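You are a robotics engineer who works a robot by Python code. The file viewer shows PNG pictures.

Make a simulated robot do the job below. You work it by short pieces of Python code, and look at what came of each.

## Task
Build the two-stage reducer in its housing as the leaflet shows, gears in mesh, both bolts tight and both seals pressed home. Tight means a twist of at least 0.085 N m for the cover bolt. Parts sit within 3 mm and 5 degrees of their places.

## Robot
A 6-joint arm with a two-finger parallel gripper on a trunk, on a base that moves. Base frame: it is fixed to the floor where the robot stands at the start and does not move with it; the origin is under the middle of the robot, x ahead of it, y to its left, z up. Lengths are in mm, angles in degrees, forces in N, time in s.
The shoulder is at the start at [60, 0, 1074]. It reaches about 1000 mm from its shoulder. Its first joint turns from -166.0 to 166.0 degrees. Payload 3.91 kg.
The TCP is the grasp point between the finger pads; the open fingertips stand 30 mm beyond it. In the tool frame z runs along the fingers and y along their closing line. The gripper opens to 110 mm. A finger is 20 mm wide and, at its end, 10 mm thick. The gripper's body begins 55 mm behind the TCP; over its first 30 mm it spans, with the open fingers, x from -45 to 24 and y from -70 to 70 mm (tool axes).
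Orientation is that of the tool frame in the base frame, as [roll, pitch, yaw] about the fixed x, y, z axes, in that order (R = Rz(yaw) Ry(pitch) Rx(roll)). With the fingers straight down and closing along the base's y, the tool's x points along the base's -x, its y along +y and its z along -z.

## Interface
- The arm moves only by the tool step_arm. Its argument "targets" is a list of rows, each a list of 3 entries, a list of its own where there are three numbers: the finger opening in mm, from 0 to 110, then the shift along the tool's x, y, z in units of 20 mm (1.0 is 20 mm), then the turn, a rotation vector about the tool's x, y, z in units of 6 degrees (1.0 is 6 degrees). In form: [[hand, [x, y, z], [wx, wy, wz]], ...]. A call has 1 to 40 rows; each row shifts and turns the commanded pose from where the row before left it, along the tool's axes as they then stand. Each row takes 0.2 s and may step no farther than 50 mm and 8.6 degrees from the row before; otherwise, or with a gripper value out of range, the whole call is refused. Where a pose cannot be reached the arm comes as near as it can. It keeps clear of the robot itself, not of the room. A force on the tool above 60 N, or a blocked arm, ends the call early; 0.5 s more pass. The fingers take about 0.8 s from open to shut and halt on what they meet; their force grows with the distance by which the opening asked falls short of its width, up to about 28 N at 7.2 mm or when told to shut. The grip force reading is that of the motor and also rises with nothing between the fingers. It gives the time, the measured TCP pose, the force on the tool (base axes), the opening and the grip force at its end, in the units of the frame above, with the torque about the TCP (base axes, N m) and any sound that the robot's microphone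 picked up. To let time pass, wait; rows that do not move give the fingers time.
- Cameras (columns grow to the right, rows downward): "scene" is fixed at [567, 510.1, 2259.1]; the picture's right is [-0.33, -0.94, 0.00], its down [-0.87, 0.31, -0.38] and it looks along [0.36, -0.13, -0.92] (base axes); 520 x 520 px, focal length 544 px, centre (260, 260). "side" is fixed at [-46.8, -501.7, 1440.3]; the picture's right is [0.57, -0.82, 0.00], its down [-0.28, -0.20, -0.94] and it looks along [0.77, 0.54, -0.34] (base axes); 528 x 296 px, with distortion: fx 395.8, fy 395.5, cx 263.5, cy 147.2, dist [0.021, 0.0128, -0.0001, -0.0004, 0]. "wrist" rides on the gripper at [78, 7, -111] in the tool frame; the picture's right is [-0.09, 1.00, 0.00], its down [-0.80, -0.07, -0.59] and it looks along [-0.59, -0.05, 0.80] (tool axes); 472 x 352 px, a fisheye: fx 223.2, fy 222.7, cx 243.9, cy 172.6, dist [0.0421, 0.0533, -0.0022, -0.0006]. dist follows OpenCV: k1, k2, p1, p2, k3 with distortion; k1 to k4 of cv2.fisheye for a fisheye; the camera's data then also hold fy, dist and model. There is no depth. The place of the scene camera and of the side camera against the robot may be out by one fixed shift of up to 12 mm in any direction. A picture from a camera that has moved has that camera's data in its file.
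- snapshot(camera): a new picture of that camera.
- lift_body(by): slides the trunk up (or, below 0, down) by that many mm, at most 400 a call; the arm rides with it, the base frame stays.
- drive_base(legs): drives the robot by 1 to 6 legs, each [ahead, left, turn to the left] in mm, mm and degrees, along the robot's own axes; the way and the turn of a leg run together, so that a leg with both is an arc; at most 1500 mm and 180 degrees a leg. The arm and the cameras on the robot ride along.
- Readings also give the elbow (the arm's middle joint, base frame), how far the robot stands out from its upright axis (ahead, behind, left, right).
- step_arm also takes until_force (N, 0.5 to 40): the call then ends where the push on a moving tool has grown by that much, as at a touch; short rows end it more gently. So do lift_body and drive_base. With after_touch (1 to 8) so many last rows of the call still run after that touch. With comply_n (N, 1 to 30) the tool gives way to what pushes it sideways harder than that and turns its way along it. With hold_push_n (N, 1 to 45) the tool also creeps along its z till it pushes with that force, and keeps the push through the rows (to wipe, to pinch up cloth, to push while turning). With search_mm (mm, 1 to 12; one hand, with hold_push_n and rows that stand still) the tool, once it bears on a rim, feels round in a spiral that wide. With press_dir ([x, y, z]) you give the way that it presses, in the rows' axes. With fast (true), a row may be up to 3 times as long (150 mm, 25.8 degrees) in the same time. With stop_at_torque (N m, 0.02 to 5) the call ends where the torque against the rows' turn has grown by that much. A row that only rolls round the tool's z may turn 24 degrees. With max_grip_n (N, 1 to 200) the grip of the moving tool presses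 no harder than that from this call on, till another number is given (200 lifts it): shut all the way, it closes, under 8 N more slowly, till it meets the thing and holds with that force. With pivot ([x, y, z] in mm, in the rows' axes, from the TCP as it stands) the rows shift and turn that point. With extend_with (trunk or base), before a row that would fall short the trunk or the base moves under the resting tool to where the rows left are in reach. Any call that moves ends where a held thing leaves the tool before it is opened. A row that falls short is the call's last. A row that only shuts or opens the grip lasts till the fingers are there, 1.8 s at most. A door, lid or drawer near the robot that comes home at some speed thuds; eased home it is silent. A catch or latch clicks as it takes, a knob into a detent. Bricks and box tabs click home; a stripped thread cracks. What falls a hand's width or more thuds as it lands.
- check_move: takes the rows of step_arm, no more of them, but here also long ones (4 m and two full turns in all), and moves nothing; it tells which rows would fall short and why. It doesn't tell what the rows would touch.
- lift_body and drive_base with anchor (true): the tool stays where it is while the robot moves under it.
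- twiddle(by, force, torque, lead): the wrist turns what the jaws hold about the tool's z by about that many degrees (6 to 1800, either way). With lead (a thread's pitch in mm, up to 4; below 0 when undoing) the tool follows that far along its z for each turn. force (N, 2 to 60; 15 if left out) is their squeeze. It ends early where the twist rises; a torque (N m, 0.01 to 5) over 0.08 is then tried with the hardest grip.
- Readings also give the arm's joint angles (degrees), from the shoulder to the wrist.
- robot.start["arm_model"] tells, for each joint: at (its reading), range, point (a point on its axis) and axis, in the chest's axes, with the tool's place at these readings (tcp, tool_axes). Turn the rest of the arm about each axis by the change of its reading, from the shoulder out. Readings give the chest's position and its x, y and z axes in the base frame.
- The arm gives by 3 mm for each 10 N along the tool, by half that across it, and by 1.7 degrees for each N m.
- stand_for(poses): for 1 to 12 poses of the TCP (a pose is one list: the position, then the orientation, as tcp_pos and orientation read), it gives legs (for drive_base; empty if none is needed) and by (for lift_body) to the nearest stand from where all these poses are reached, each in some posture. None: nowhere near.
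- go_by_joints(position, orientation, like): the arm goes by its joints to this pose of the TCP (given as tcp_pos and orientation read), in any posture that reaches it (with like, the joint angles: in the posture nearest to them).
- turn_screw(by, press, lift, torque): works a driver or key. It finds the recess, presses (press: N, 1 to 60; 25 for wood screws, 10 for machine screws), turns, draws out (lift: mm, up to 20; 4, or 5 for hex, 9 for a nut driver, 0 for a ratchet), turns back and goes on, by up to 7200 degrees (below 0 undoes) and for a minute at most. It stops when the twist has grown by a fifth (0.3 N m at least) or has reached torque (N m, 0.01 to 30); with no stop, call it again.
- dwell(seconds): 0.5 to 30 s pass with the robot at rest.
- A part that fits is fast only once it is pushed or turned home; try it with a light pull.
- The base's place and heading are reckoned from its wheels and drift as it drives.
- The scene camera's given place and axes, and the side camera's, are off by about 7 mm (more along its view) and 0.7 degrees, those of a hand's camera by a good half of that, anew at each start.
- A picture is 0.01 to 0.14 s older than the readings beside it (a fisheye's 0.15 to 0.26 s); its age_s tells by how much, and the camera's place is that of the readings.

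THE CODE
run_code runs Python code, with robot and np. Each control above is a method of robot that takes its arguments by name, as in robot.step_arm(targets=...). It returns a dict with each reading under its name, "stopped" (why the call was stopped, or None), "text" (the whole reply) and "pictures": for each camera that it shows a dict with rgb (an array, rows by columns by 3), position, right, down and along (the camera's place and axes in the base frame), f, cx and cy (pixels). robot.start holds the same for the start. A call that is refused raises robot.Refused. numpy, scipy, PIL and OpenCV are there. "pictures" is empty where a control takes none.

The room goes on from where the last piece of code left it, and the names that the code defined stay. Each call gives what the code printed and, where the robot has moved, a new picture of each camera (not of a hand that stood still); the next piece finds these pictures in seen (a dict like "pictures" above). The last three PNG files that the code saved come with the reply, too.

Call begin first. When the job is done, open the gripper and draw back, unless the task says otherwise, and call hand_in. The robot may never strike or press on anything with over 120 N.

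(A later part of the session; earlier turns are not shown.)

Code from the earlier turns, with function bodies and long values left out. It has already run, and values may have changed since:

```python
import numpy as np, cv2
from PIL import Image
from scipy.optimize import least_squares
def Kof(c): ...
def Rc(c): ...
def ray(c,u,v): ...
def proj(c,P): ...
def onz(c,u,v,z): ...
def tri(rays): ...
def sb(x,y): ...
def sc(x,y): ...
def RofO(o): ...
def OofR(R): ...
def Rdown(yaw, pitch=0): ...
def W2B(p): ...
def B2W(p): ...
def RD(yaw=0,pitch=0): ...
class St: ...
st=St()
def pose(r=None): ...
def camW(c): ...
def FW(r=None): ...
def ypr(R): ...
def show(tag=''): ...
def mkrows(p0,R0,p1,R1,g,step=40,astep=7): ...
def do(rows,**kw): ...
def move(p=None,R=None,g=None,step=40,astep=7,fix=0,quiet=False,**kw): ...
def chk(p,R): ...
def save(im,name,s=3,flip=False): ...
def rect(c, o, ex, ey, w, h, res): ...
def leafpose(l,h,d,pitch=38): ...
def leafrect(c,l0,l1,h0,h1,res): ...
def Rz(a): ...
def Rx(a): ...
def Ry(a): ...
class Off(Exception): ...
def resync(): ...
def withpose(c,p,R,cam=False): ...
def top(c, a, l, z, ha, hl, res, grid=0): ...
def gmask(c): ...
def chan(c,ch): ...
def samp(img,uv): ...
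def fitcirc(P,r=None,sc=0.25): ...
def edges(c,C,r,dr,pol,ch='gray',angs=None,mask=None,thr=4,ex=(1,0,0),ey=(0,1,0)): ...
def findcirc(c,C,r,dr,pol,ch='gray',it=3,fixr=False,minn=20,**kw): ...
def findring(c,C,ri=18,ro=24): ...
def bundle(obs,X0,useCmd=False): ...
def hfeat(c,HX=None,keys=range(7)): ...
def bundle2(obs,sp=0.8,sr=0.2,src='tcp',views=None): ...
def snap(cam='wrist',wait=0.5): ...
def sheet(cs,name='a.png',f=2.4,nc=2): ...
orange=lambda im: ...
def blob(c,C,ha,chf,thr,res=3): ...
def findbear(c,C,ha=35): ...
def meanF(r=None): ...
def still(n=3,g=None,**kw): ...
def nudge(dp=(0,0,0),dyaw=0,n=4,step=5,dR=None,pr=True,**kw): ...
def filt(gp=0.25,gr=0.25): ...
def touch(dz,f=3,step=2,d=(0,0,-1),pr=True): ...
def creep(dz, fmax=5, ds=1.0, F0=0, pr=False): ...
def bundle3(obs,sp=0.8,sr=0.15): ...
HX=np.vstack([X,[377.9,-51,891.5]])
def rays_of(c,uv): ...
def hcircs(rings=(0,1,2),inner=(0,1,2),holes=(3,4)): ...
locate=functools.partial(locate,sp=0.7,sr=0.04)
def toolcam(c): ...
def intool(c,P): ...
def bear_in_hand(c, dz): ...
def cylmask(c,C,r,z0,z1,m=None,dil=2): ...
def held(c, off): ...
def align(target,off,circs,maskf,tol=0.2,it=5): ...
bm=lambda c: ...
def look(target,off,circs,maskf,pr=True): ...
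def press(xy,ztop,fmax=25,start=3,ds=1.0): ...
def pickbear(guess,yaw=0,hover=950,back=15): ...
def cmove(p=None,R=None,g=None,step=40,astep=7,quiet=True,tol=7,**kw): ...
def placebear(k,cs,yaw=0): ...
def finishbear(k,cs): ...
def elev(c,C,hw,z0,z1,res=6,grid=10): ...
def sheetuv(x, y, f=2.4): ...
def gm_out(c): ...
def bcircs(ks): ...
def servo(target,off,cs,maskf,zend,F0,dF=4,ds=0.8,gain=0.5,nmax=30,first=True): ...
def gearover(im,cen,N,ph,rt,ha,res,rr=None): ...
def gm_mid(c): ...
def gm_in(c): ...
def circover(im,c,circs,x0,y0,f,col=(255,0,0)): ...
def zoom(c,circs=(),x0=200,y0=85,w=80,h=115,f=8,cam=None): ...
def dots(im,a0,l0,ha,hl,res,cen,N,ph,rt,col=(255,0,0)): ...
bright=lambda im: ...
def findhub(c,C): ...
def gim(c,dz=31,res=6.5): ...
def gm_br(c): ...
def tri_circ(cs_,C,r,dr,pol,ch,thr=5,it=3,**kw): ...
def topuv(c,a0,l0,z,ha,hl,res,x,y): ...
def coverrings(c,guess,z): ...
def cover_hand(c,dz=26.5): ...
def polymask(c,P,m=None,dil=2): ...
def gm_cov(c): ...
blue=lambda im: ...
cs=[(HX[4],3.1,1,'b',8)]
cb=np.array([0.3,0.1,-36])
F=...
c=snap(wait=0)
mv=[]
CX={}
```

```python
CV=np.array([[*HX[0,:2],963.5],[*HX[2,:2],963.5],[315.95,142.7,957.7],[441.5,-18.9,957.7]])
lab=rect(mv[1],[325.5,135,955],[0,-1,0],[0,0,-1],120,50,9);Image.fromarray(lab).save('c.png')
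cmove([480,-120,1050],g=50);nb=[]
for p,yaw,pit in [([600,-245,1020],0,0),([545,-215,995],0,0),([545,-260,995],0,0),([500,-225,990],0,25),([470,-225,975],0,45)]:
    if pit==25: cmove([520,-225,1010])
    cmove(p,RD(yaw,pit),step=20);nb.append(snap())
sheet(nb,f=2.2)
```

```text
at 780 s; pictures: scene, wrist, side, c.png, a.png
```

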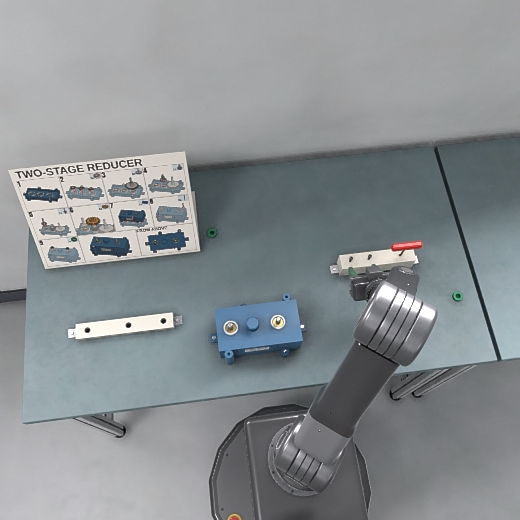

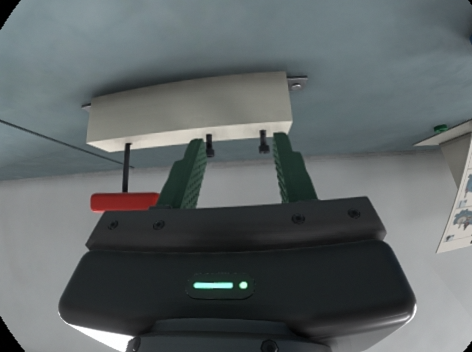

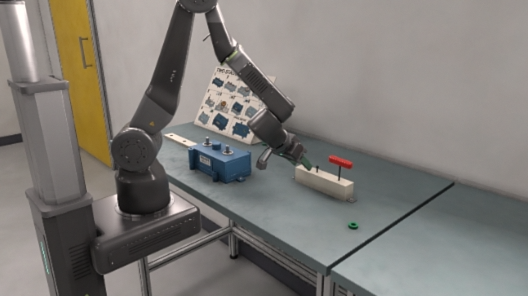

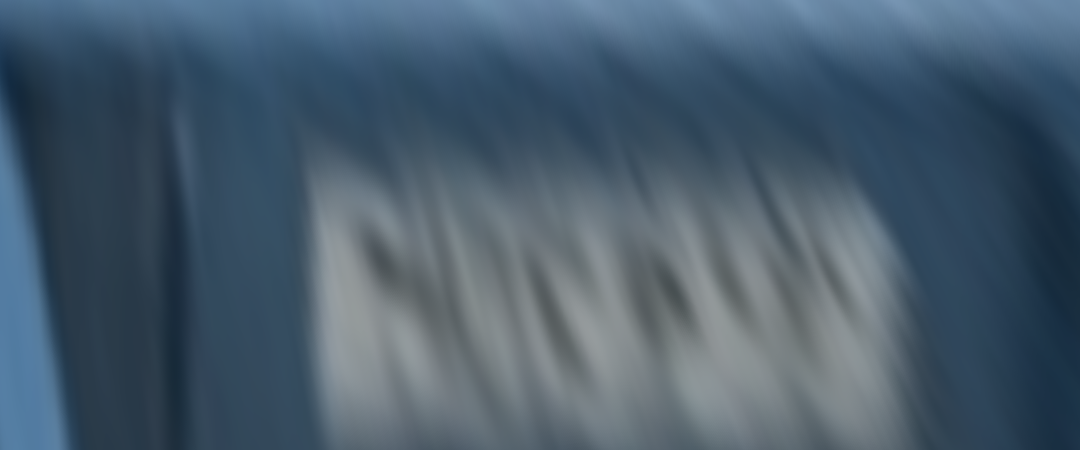

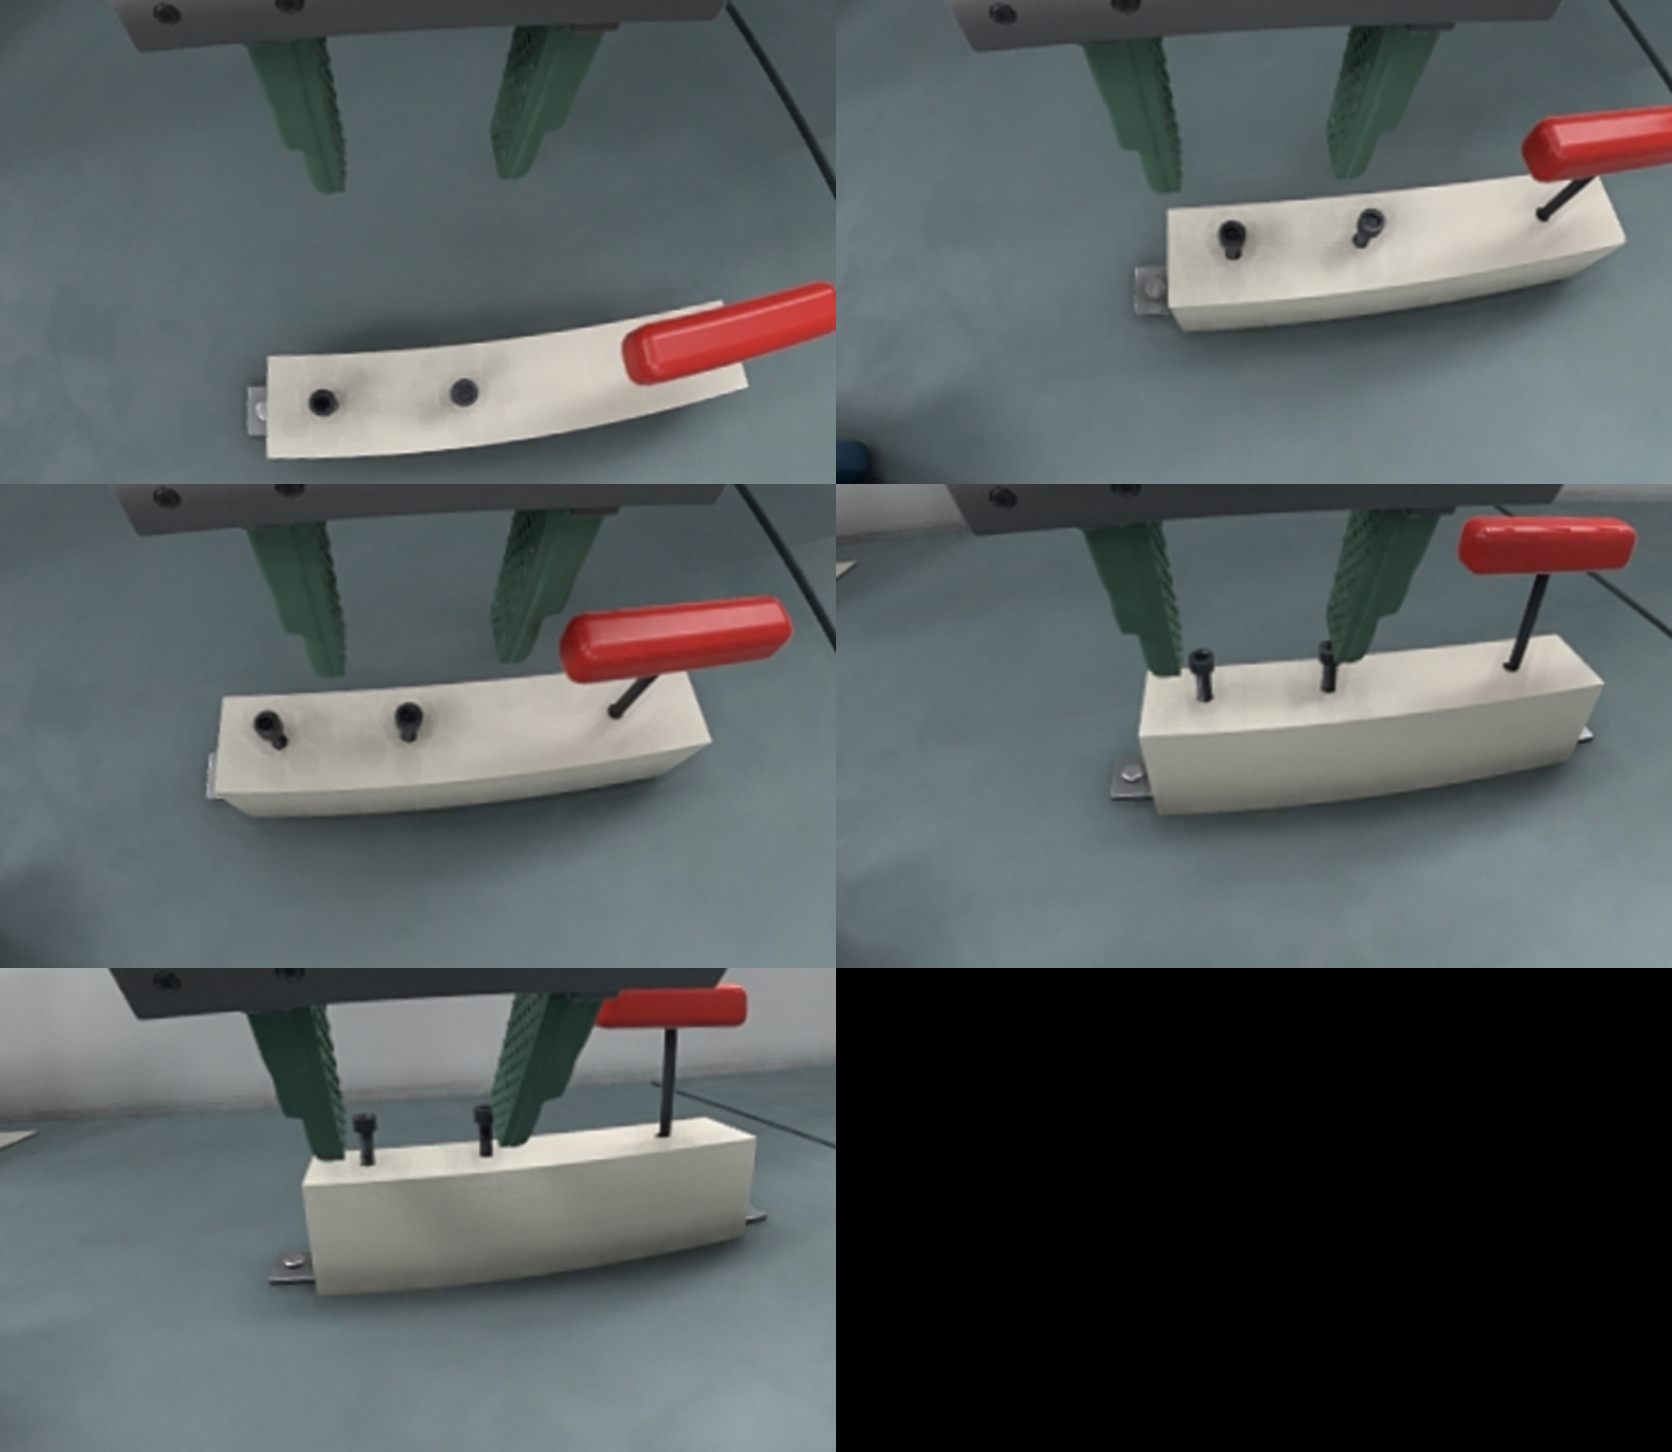

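```python
def su(i,x,y): return ray(nb[i],*sheetuv(x-836*(i%2),y-484*(i//2),2.2))
BL={}
for nm,L in {'b1top':[(0,322,402),(1,1232,233),(2,266,722),(3,1202,656),(4,364,1117)],'b2top':[(0,464,392),(1,1371,221),(2,409,714),(4,484,1108)],
 'b1hole':[(1,1234,252),(2,280,743),(3,1205,697),(4,367,1162)],'b2hole':[(1,1360,241),(2,409,735),(3,1328,688),(4,486,1154)],'khole':[(1,1543,215),(2,615,712),(3,1511,666),(4,664,1134)],
 'corner':[(0,267,458),(1,1169,307),(2,217,793),(3,1140,736),(4,303,1185)]}.items():
    BL[nm],e=tri([su(*x) for x in L]);print(nm,BL[nm],np.round(e,1))
Image.fromarray(np.hstack([elev(nb[4],BL['b1hole'],15,915,965,14,5),elev(nb[4],BL['b2hole'],15,915,965,14,5)])).save('a.png')
Image.fromarray(np.hstack([elev(nb[3],BL['khole'],50,915,1015,8,10),elev(nb[4],BL['khole'],50,915,1015,8,10)])).save('b.png')
cmove([500,-225,1010],RD(0,20),step=15);cmove([545,-210,1000],RD(0),g=30,step=15)
```

```text
b1top [ 526.36 -204.2   950.61] [0.9 0.5 0.4 0.6 0.8]
b2top [ 526.09 -254.32  950.47] [0.7 0.5 0.3 0.9]
b1hole [ 525.54 -204.05  931.07] [1.1 0.5 0.6 0.7]
b2hole [ 525.66 -254.04  930.45] [0.8 0.2 0.7 0.4]
khole [ 525.06 -339.26  930.99] [1.  0.7 0.6 0.5]
corner [ 506.12 -179.46  930.09] [0.6 0.  0.5 0.8 0.5]
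at 782 s; pictures: scene, wrist, side, a.png, b.png
```

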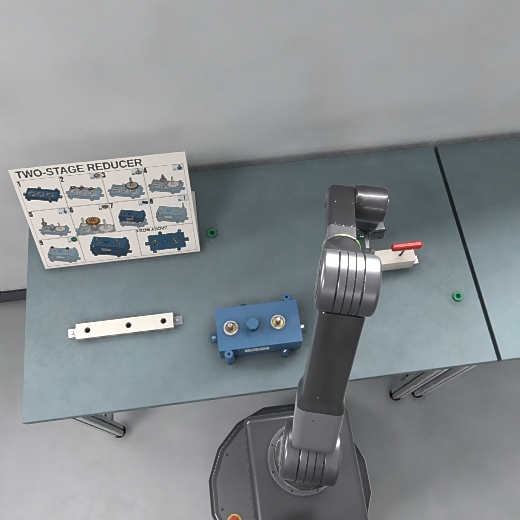

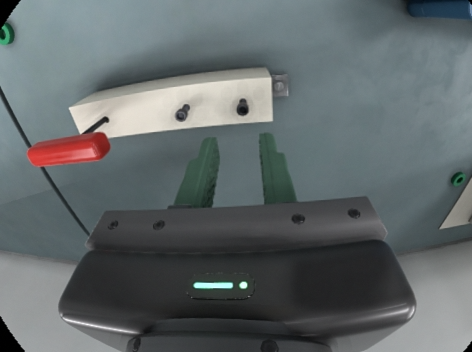

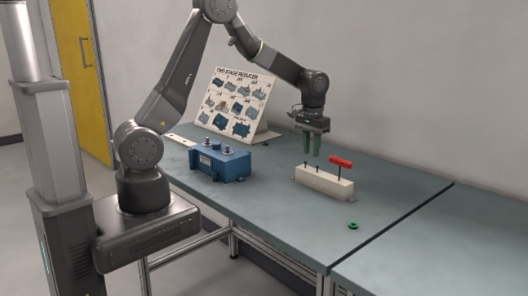

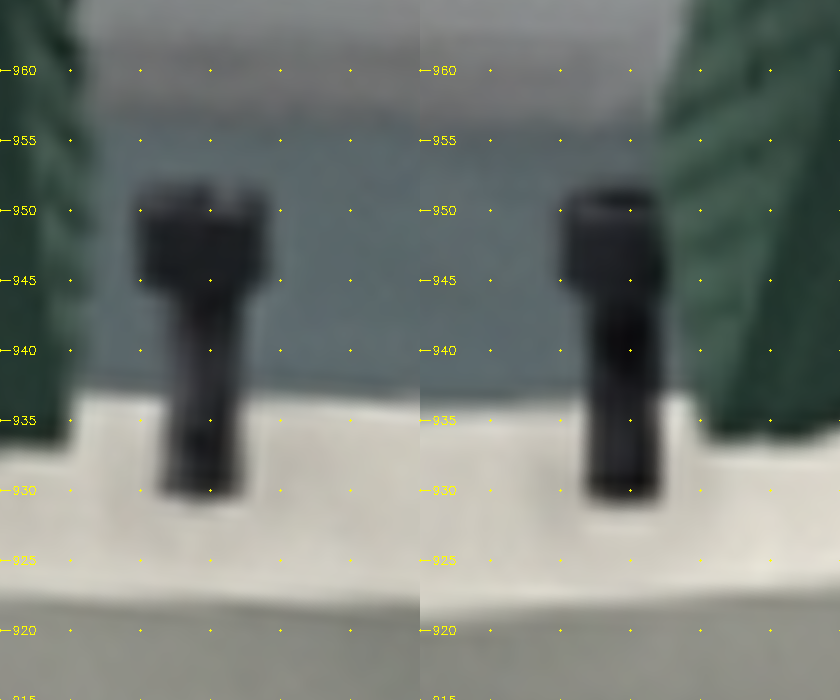

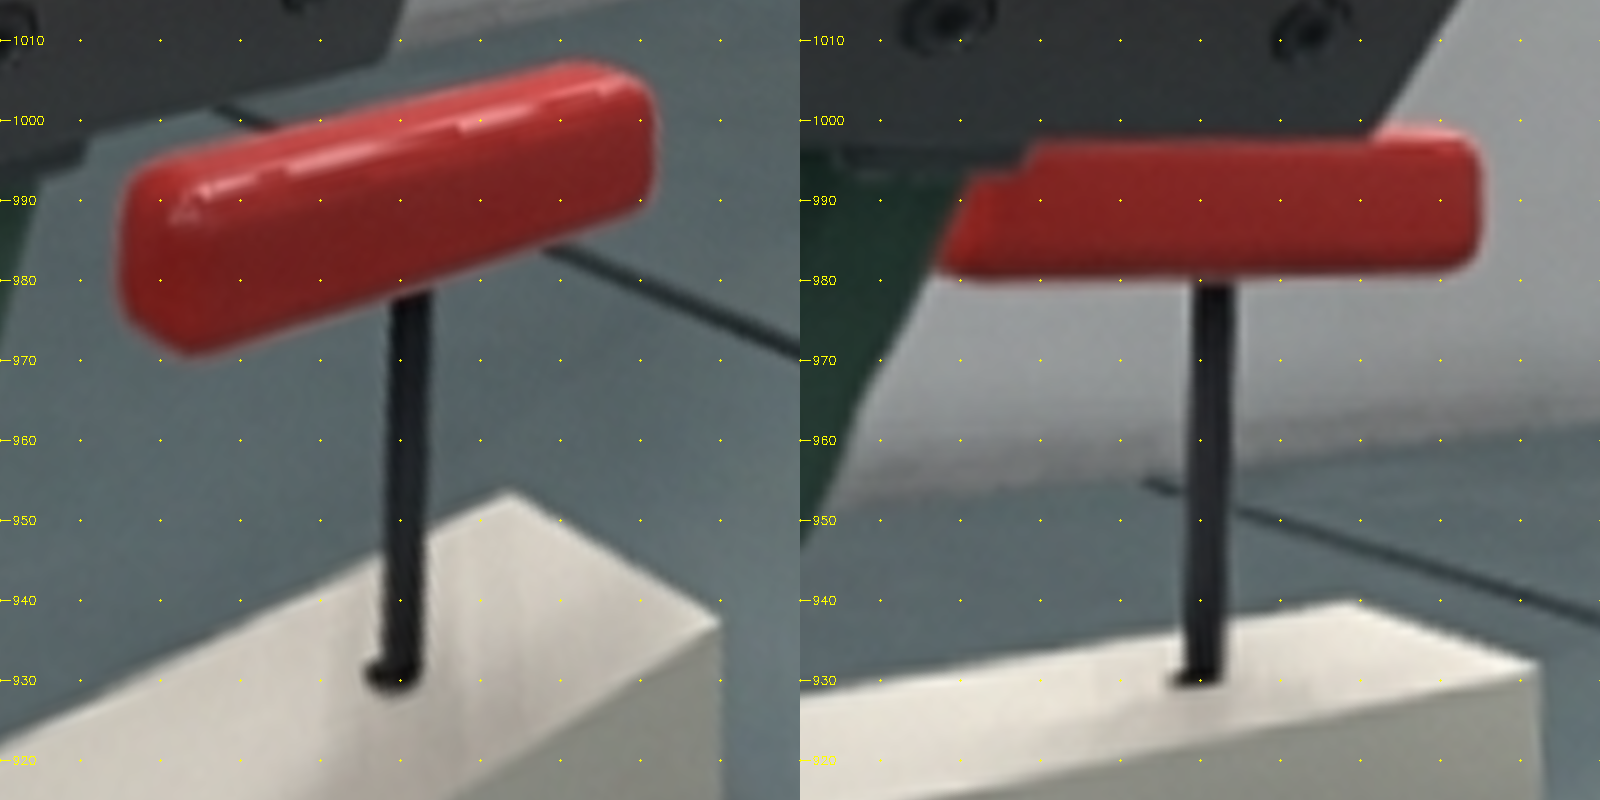

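```python
cmove([526.2,-204.2,990],g=24,step=8);cmove([526.2,-204.2,968],step=5);still(4);show();c=snap(wait=0)
M=[([0,0,-17.5],5),([0,0,-23.5],5),([0,0,-37.5],3)]
Image.fromarray(zoom(c,M,215,120,50,55,16,cam=toolcam(c))).save('a.png')
```

```text
p [ 526.93 -203.7   967.1 ] ypr [-0.  -0.  -0.1] F [-0.33  1.05  0.9 ] T [-0.02  0.02  0.  ] w 23.8 gf 0.2 stop None mean force: [-0.11, -0.08, -0.22] | joints allow a turn about the tool's z of: [180.0, -150.0]
at 786 s; pictures: scene, wrist, side, a.png
```

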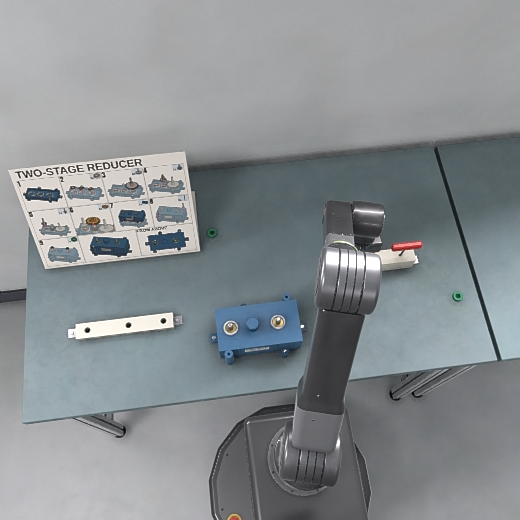

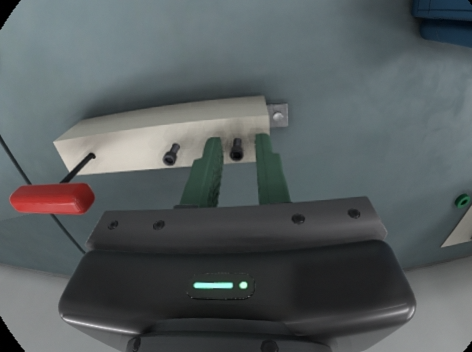

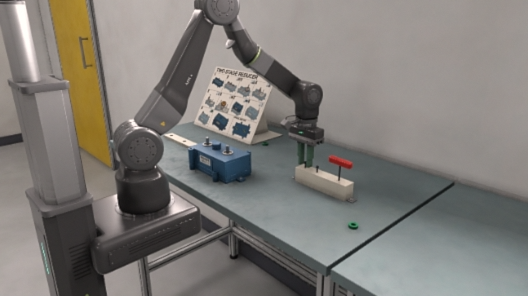

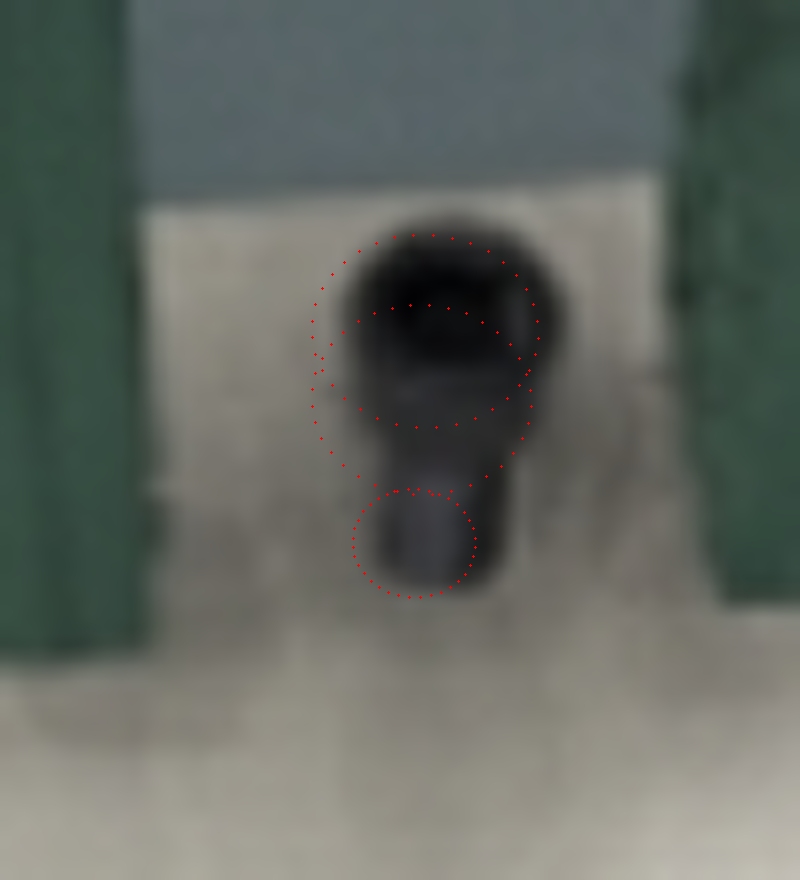

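```python
nudge([0.4,-1.3,0]);c0=snap(wait=0);still(7,g=0,max_grip_n=18);show();c1=snap(wait=0)
for i in range(3): nudge([0,0,6],step=3)
for i in range(3): nudge([0,0,14],step=4)
c2=snap(wait=0)
M=[([0,0,-17],5),([0,0,-23],5),([0,0,-37.5],3),([0,0,-88],3)]
Image.fromarray(np.hstack([zoom(c,M,220,95,36,75,14,cam=toolcam(c)) for c in (c0,c1,c2)])).save('a.png')
sd=snap('side',0);Image.fromarray(sd['rgb'][110:190,270:370]).resize((1000,800),Image.LANCZOS).save('b.png')
```

```text
cmd [ 526.6 -205.5  968. ] yaw 0.0 meas [ 526.99 -203.48  967.2 ] F [-0.03 -0.01  0.02] T [0.02 0.01 0.02] w 23.8
 p [ 527.37 -203.81  967.3 ] ypr [-0.1 -0.3  0.3] F [-0.56 -0.23  0.2 ] T [-0.02  0.02  0.03] w 8.7 gf 18.2 stop None mean force: [0.02, -0.05, 0.01] | joints allow a turn about the tool's z of: [190.0, -150.0]
cmd [ 526.6 -205.5  974. ] yaw 0.0 meas [ 527.45 -205.12  972.8 ] F [ 0.38 -0.04 -0.2 ] T [ 0.05  0.01 -0.01] w 8.7
cmd [ 526.6 -205.5  980. ] yaw 0.0 meas [ 527.98 -205.21  978.6 ] F [ 0.25  0.06 -0.07] T [ 0.    0.03 -0.04] w 8.7
cmd [ 526.6 -205.5  986. ] yaw 0.0 meas [ 525.64 -204.8   985.4 ] F [-0.07  0.08 -0.33] T [-0.01 -0.01  0.01] w 8.7
cmd [ 526.6 -205.5 1000. ] yaw 0.0 meas [ 527.46 -204.71  999.6 ] F [-0.   -0.12 -0.42] T [ 0.   -0.01  0.  ] w 8.7
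cmd [ 526.6 -205.5 1014. ] yaw 0.0 meas [ 527.82 -203.1  1013.7 ] F [-0.33  0.04 -0.07] T [-0.   -0.03 -0.03] w 8.7
cmd [ 526.6 -205.5 1028. ] yaw 0.0 meas [ 528.03 -204.48 1028.  ] F [0.3  0.31 0.38] T [-0.01 -0.01 -0.02] w 8.7
at 798 s; pictures: scene, wrist, side, a.png, b.png
```

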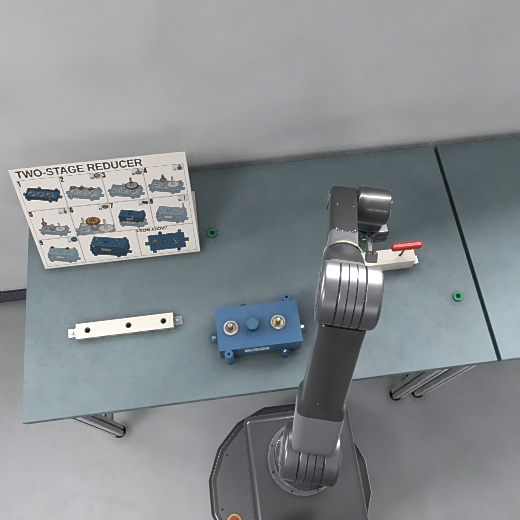

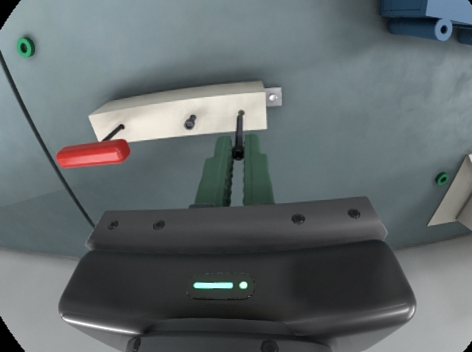

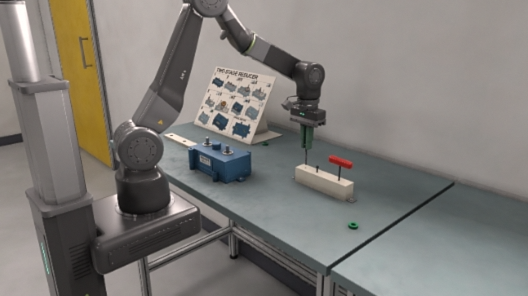

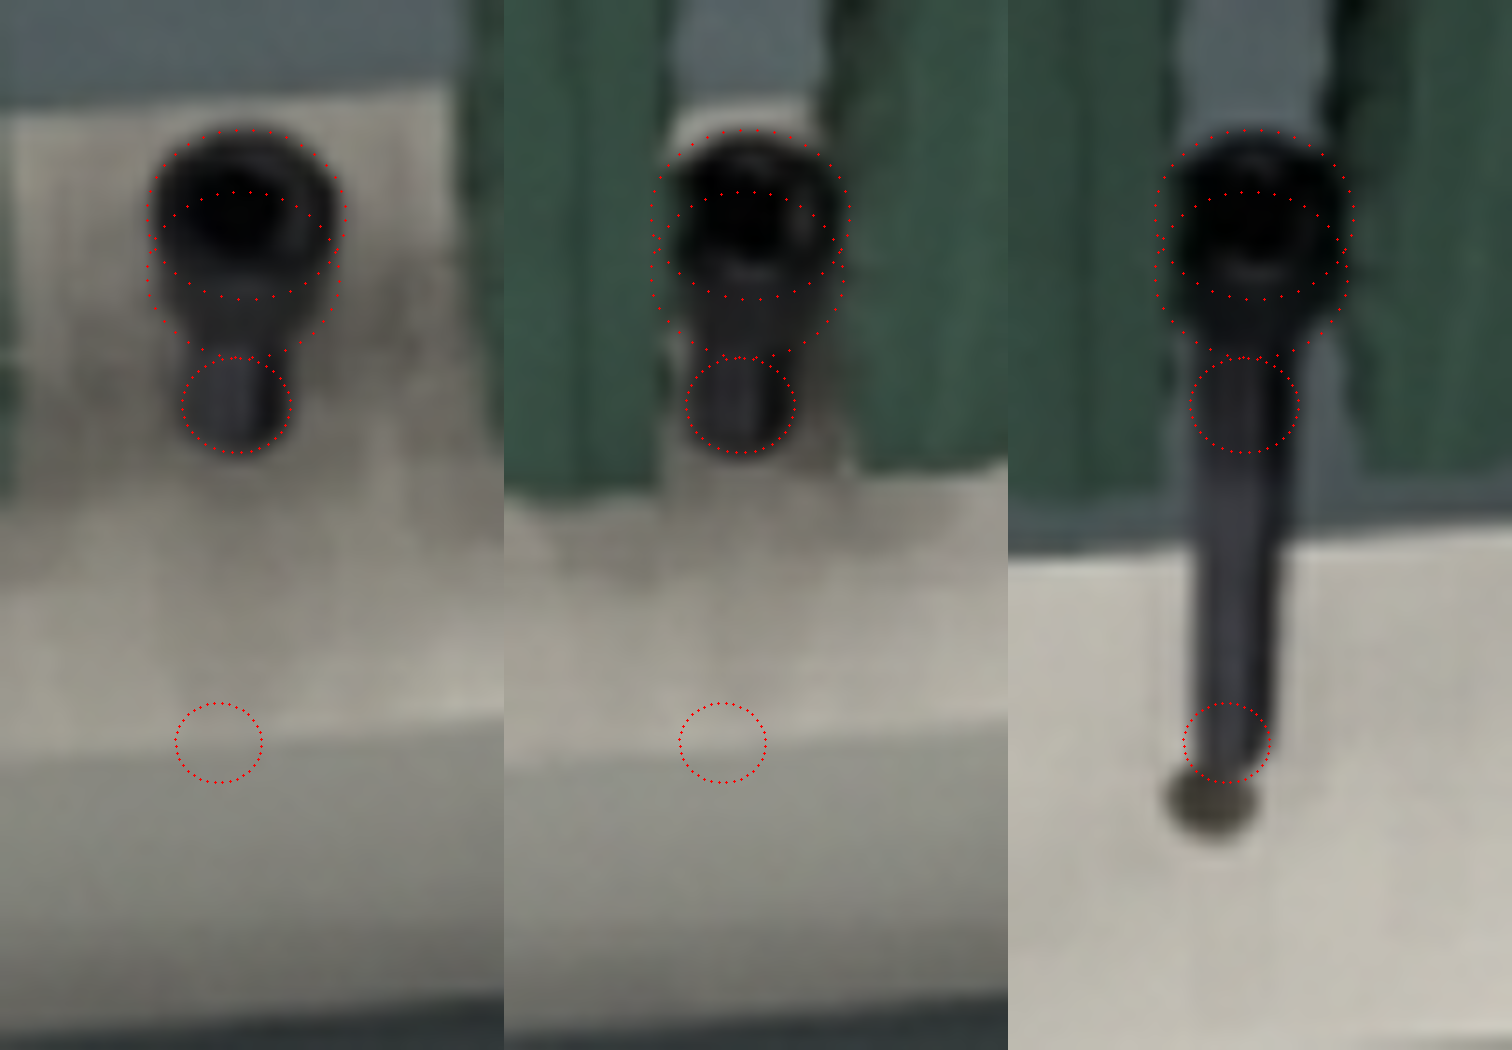

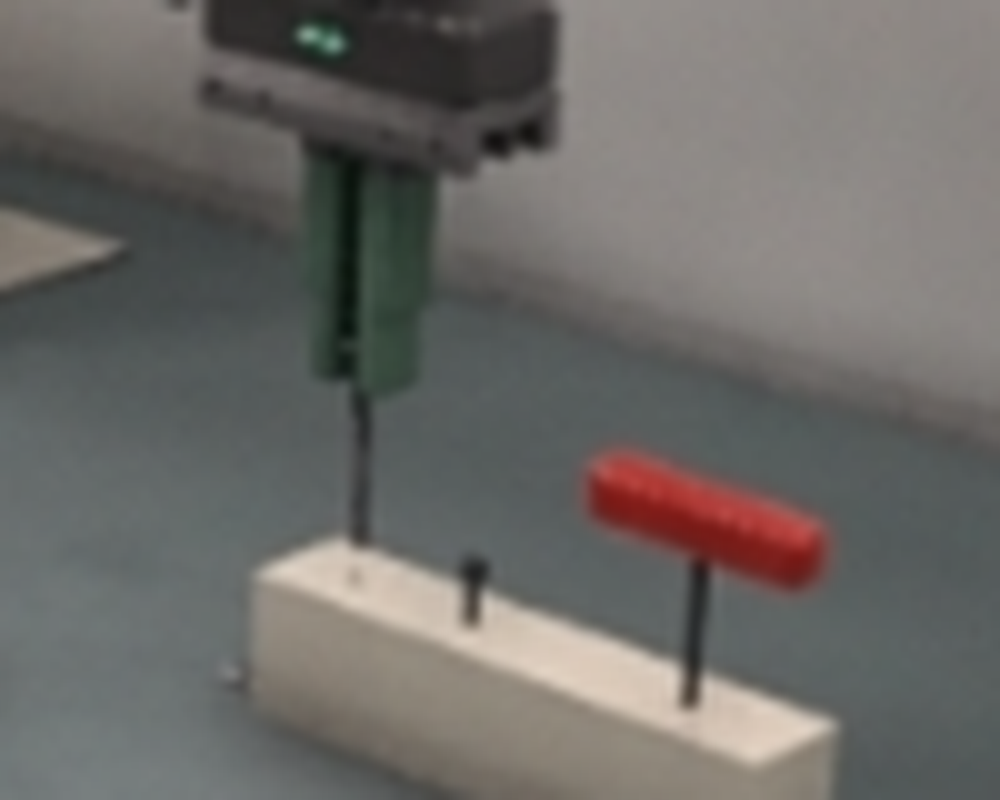

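```python
nudge([0,-20,0]);nudge([0,0,-7]);zc=creep(12,1.2,0.6,F0=-0.15);c=snap(wait=0)
def tipfit(c,dz,r=2.7,guess=(0,0),pol=1,ch='gray',span=75,thr=3):
    t=toolcam(c);C=np.array([*guess,-dz],float)
    for i in range(3):
        P,_=edges(t,C,r,2.2,pol,ch,angs=np.arange(180-span-15,180+span+16,10),mask=np.zeros((352,472),bool),thr=thr)
        s=least_squares(lambda x:np.r_[np.linalg.norm(P[:,:2]-x[:2],axis=1)-x[2],(x[2]-r)*1.0],[*C[:2],r],loss='cauchy',f_scale=.2);C[:2]=s.x[:2]
    return C,s.x[2],len(P)
L=pose()[0][2]-930.4;print('tip dz',L,zc-930.4)
nudge([0,0,5]);c3=snap(wait=0);print(tipfit(c3,L))
M=[([0,0,-17],5),([0,0,-23],5),([0,0,-L],3)]
Image.fromarray(np.hstack([zoom(c,M,220,95,36,75,14,cam=toolcam(c)) for c in (c,c3)])).save('a.png')
```

```text
cmd [ 526.6 -225.5 1028. ] yaw 0.0 meas [ 527.43 -225.5  1027.6 ] F [-0.25 -0.34 -0.12] T [ 0.03  0.01 -0.01] w 8.7
cmd [ 526.6 -225.5 1021. ] yaw 0.0 meas [ 527.87 -226.12 1021.7 ] F [ 0.01 -0.13 -0.14] T [0. 0. 0.] w 8.7
contact cmd z 1017.3 meas [ 528.12 -224.94 1017.5 ] F [0.06 0.07 1.95]
tip dz 87.10000000000002 86.92499999999984
cmd [ 526.6 -225.5 1021.8] yaw 0.0 meas [ 527.59 -224.85 1020.6 ] F [-0.09 -0.13  0.27] T [-0.05  0.03 -0.01] w 8.7
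(array([  0.69,  -0.03, -87.1 ]), np.float64(2.6348273959141544), 19)
at 809 s; pictures: scene, wrist, side, a.png
```

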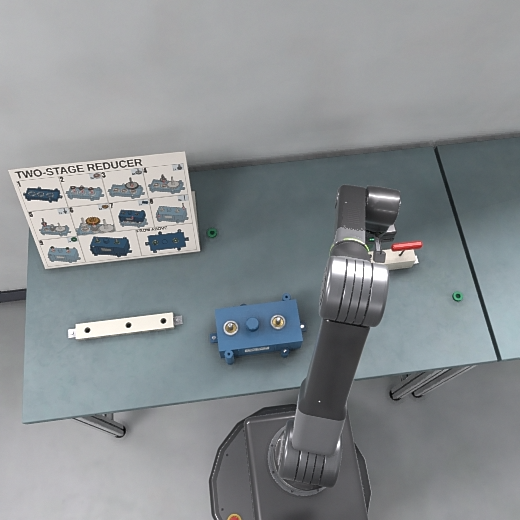

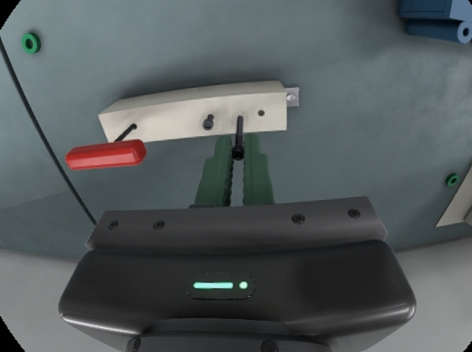

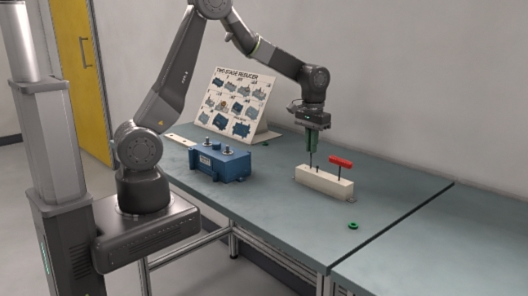

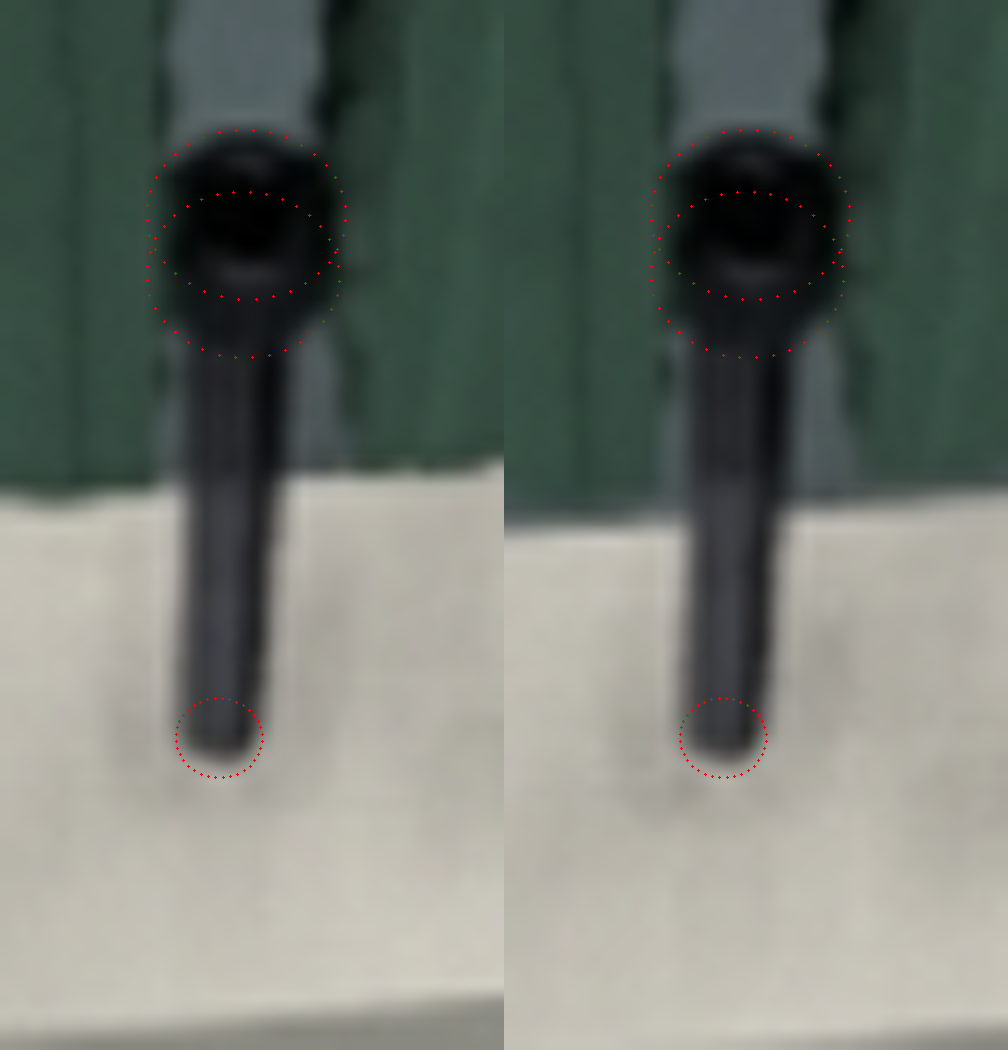

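```python
tipb=np.array([0.35,0,-87.1])
def gm_bolt(c):
    m=cylmask(toolcam(c),[0,0],3.2,-17,-87.5,dil=1)
    for k in (0,1): m=cylmask(c,CV[k],7,960,988,m)
    return m
def ccircs(k=None):
    return [(CV[j],17.8,-1,'r',8) for j in (0,1)]+[(CV[j],3.45,1,'b',8) for j in (2,3)]
cmove([526,-225,1065],step=10);cmove([CV[3,0],CV[3,1],1065],step=20);cmove([CV[3,0],CV[3,1],1056],step=5);still(4)
cs=ccircs();c,e,z=look(CV[3],tipb,cs,gm_bolt);print([len(x[2]) for x in c['E']]);nudge([*e,-2]);c,e,z=look(CV[3],tipb,cs,gm_bolt)
def bz(c,k): 
    return zoom(c,[(CV[k],3.45),(CV[k],10)],220,90,40,50,18)
Image.fromarray(bz(c,3)).save('a.png')
```

```text
err [-1.78 -0.38] z of part 968.6 ypr [-0.15 -0.3  -0.39]
[57, 72, 15]
cmd [ 439.72  -19.28 1054.  ] yaw -0.0 meas [ 441.6   -17.69 1054.3 ] F [ 0.22  0.14 -0.22] T [-0.    0.01  0.05] w 8.7
   err [-0.66 -0.86] z of part 965.5 ypr [-0.09 -0.29  0.15]
at 816 s; pictures: scene, wrist, side, a.png
```

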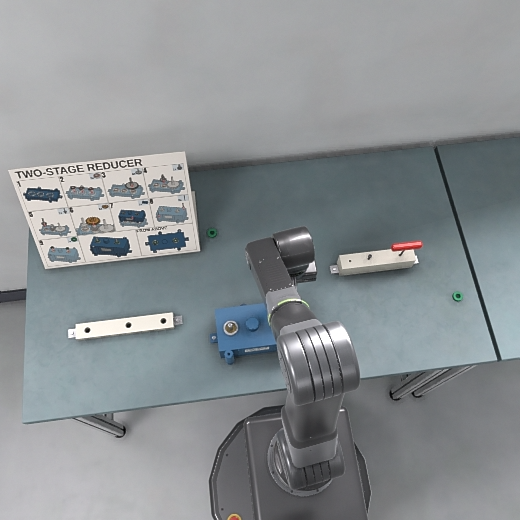

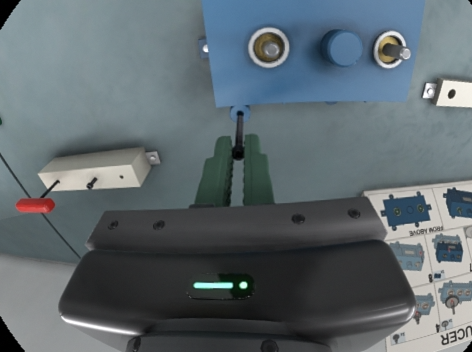

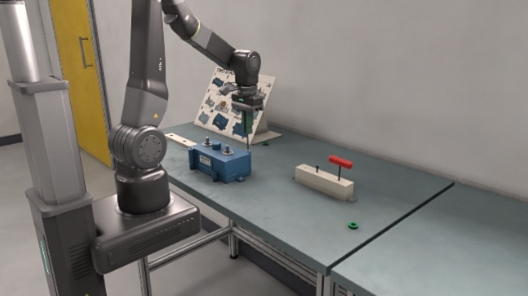

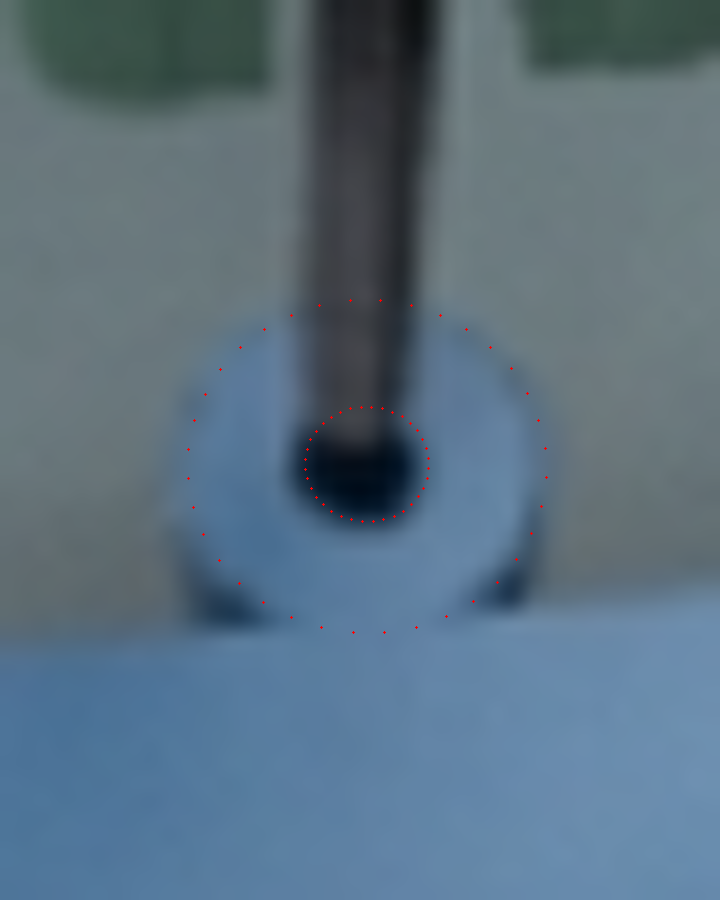

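```python
def multi(c,C,specs,mask,it=3,sr=0.3):
    C=np.array(C,float)
    for i in range(it):
        E=[(edges(c,C,r,dr,pol,ch,angs=angs,mask=mask,thr=thr)[0],r) for r,dr,pol,ch,thr,angs in specs];E=[x for x in E if len(x[0])>=4]
        if not E: return None,[]
        s=least_squares(lambda x:np.concatenate([np.linalg.norm(P[:,:2]-x[:2],axis=1)-r-x[2+j] for j,(P,r) in enumerate(E)]+[x[2:]*0.25/sr*2]),np.r_[C[:2],np.zeros(len(E))],loss='cauchy',f_scale=.25);C[:2]=s.x[:2]
    return C,[len(x[0]) for x in E]
def lookhole(k,off,maskf,pr=True):
    c=snap(wait=0);m=maskf(c);c=locate(c,ccircs(),m,pr=False,sr=0.02)
    sgn=0 if k==3 else 180
    C,n=multi(c,CV[k],[(3.45,1.6,1,'b',8,np.arange(0,360,10)),(9.8,2,-1,blue,2,sgn+np.arange(-90,91,6))],m|gmask(c))
    h=held(c,off);e=C[:2]-h[:2];c['hole']=C
    if pr: print('   hole',C[:2]-CV[k,:2],n,'err',e,'z %.1f'%h[2])
    return c,e,h[2]
c,e,z=lookhole(3,tipb,gm_bolt)
for i in range(16):
    F=nudge([*(e*0.5),-0.8],pr=False);print('F',F,end='');c,e,z=lookhole(3,tipb,gm_bolt)
    if F[2]>1.5 or z<955: break
Image.fromarray(zoom(c,[(c['hole'],3.45),(c['hole'],10)],220,90,40,80,12)).save('a.png')
```

```text
hole [-0.18  0.39] [10, 18] err [-0.84 -0.49] z 965.4
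F [ 0.12  0.1  -0.03]   hole [-0.51  0.45] [18] err [-0.4   0.16] z 964.3
F [ 0.04 -0.12 -0.14]   hole [-0.82  0.41] [17] err [-0.35 -0.06] z 963.9
F [ 0.32 -0.15 -0.37]   hole [-0.57  0.44] [18] err [-0.5 -0.4] z 962.9
F [ 0.02  0.36 -0.4 ]   hole [-0.51  0.57] [18] err [ 0.06 -0.54] z 962.4
F [-0.11  0.28 -0.45]   hole [-0.21  0.27] [18] err [ 1.42 -0.35] z 961.4
F [-0.13 -0.18  0.02]   hole [0.31 0.44] [18] err [1.04 0.68] z 960.6
F [-0.01  0.08  0.03]   hole [-0.06  0.46] [17] err [-0.26  0.58] z 959.9
F [-0.17  0.03 -0.23]   hole [-0.41  0.23] [18] err [-0.84  0.19] z 959.2
F [-0.24 -0.03 -0.01]   hole [-0.53  0.29] [18] err [-0.37 -0.11] z 958.3
F [ 0.19 -0.12 -0.03]   hole [-0.61  0.38] [18] err [-0.18 -0.25] z 956.8
F [-0.05 -0.25 -0.32]   hole [-0.64  0.42] [18] err [ 0.15 -0.36] z 956.4
F [-0.22  0.23  0.04]   hole [-0.23  0.41] [18] err [ 0.19 -0.75] z 955.4
F [ 0.31 -0.34  0.03]   hole [-0.31  0.24] [18] err [-0.08 -0.08] z 954.6
at 830 s; pictures: scene, wrist, side, a.png
```

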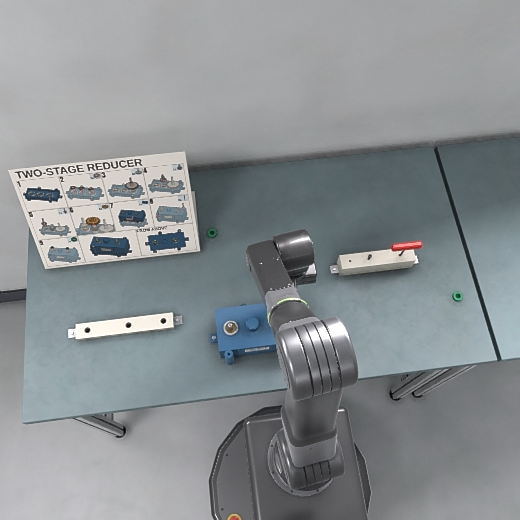

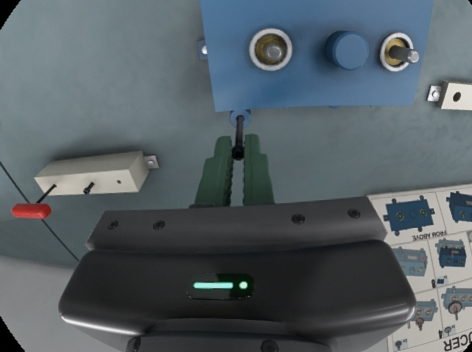

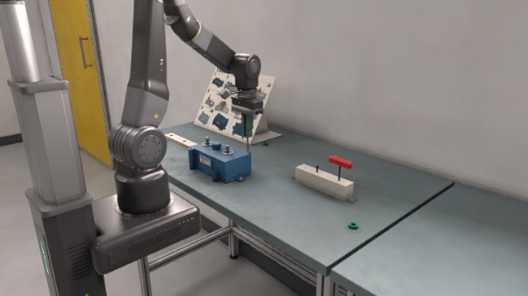

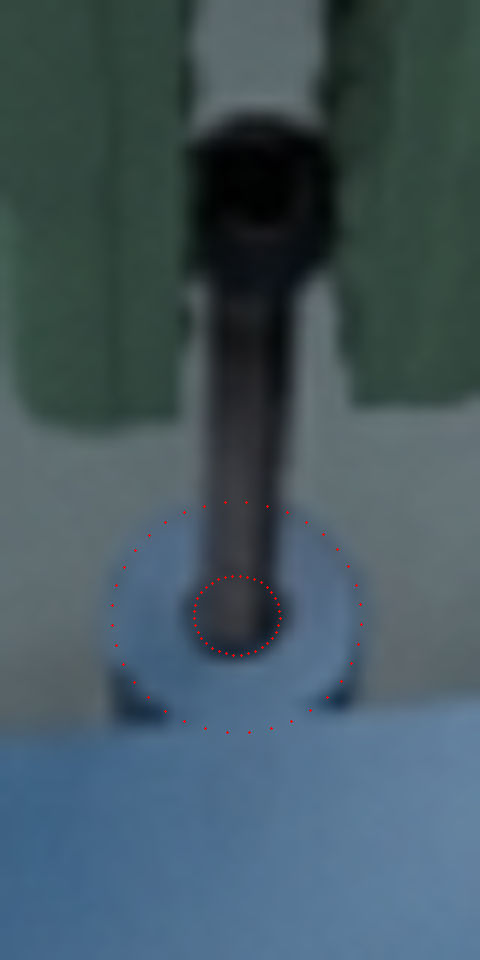

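```python
def feed(k,z):
    F=np.zeros(3)
    while z>910:
        F=nudge([0,0,-min(5,z-909)],step=2.5,n=3,pr=False);c,e,z=lookhole(k,np.array([0,0,-87.1]),gm_bolt,pr=False);print('F',F,'err',e,'z %.1f'%z)
        if F[2]>2.5: return c,z
        if np.linalg.norm(e)>0.5: nudge([*(e*.4),0],n=1,pr=False)
    for i in range(14):
        F=nudge([0,0,-0.8],pr=False);c,e,z=lookhole(k,np.array([0,0,-87.1]),gm_bolt,pr=False);print('F',F,'err',e,'z %.1f'%z,pose()[0])
        if F[2]>2.5: break
    return c,z
c,z=feed(3,z)
Image.fromarray(zoom(c,[(c['hole'],3.45),(c['hole'],10)],215,115,50,60,14)).save('a.png')
```

```text
F [-0.1  -0.08 -0.33] err [-0.27  0.78] z 949.6
F [-0.13  0.08  0.01] err [0.82 0.75] z 944.8
F [-0.07 -0.33 -0.45] err [0.64 0.25] z 939.3
F [-0.06 -0.11 -0.55] err [-0.06 -0.8 ] z 934.5
F [-0.02 -0.09 -0.09] err [0.39 0.14] z 929.6
Traceback (most recent call last):
  File "code79", line 12, in <module>
    c,z=feed(3,z)
        ~~~~^^^^^
  File "code79", line 5, in feed
    F=nudge([0,0,-min(5,z-909)],step=2.5,n=3,pr=False);c,e,z=lookhole(k,np.array([0,0,-87.1]),gm_bolt,pr=False);print('F',F,'err',e,'z %.1f'%z)
                                                             ~~~~~~~~^^^^^^^^^^^^^^^^^^^^^^^^^^^^^^^^^^^^^^^^^^
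  File "code78", line 13, in lookhole
    h=held(c,off);e=C[:2]-h[:2];c['hole']=C
                    ~^^^^
TypeError: 'NoneType' object is not subscriptable
at 839 s; pictures: scene, wrist, side
```

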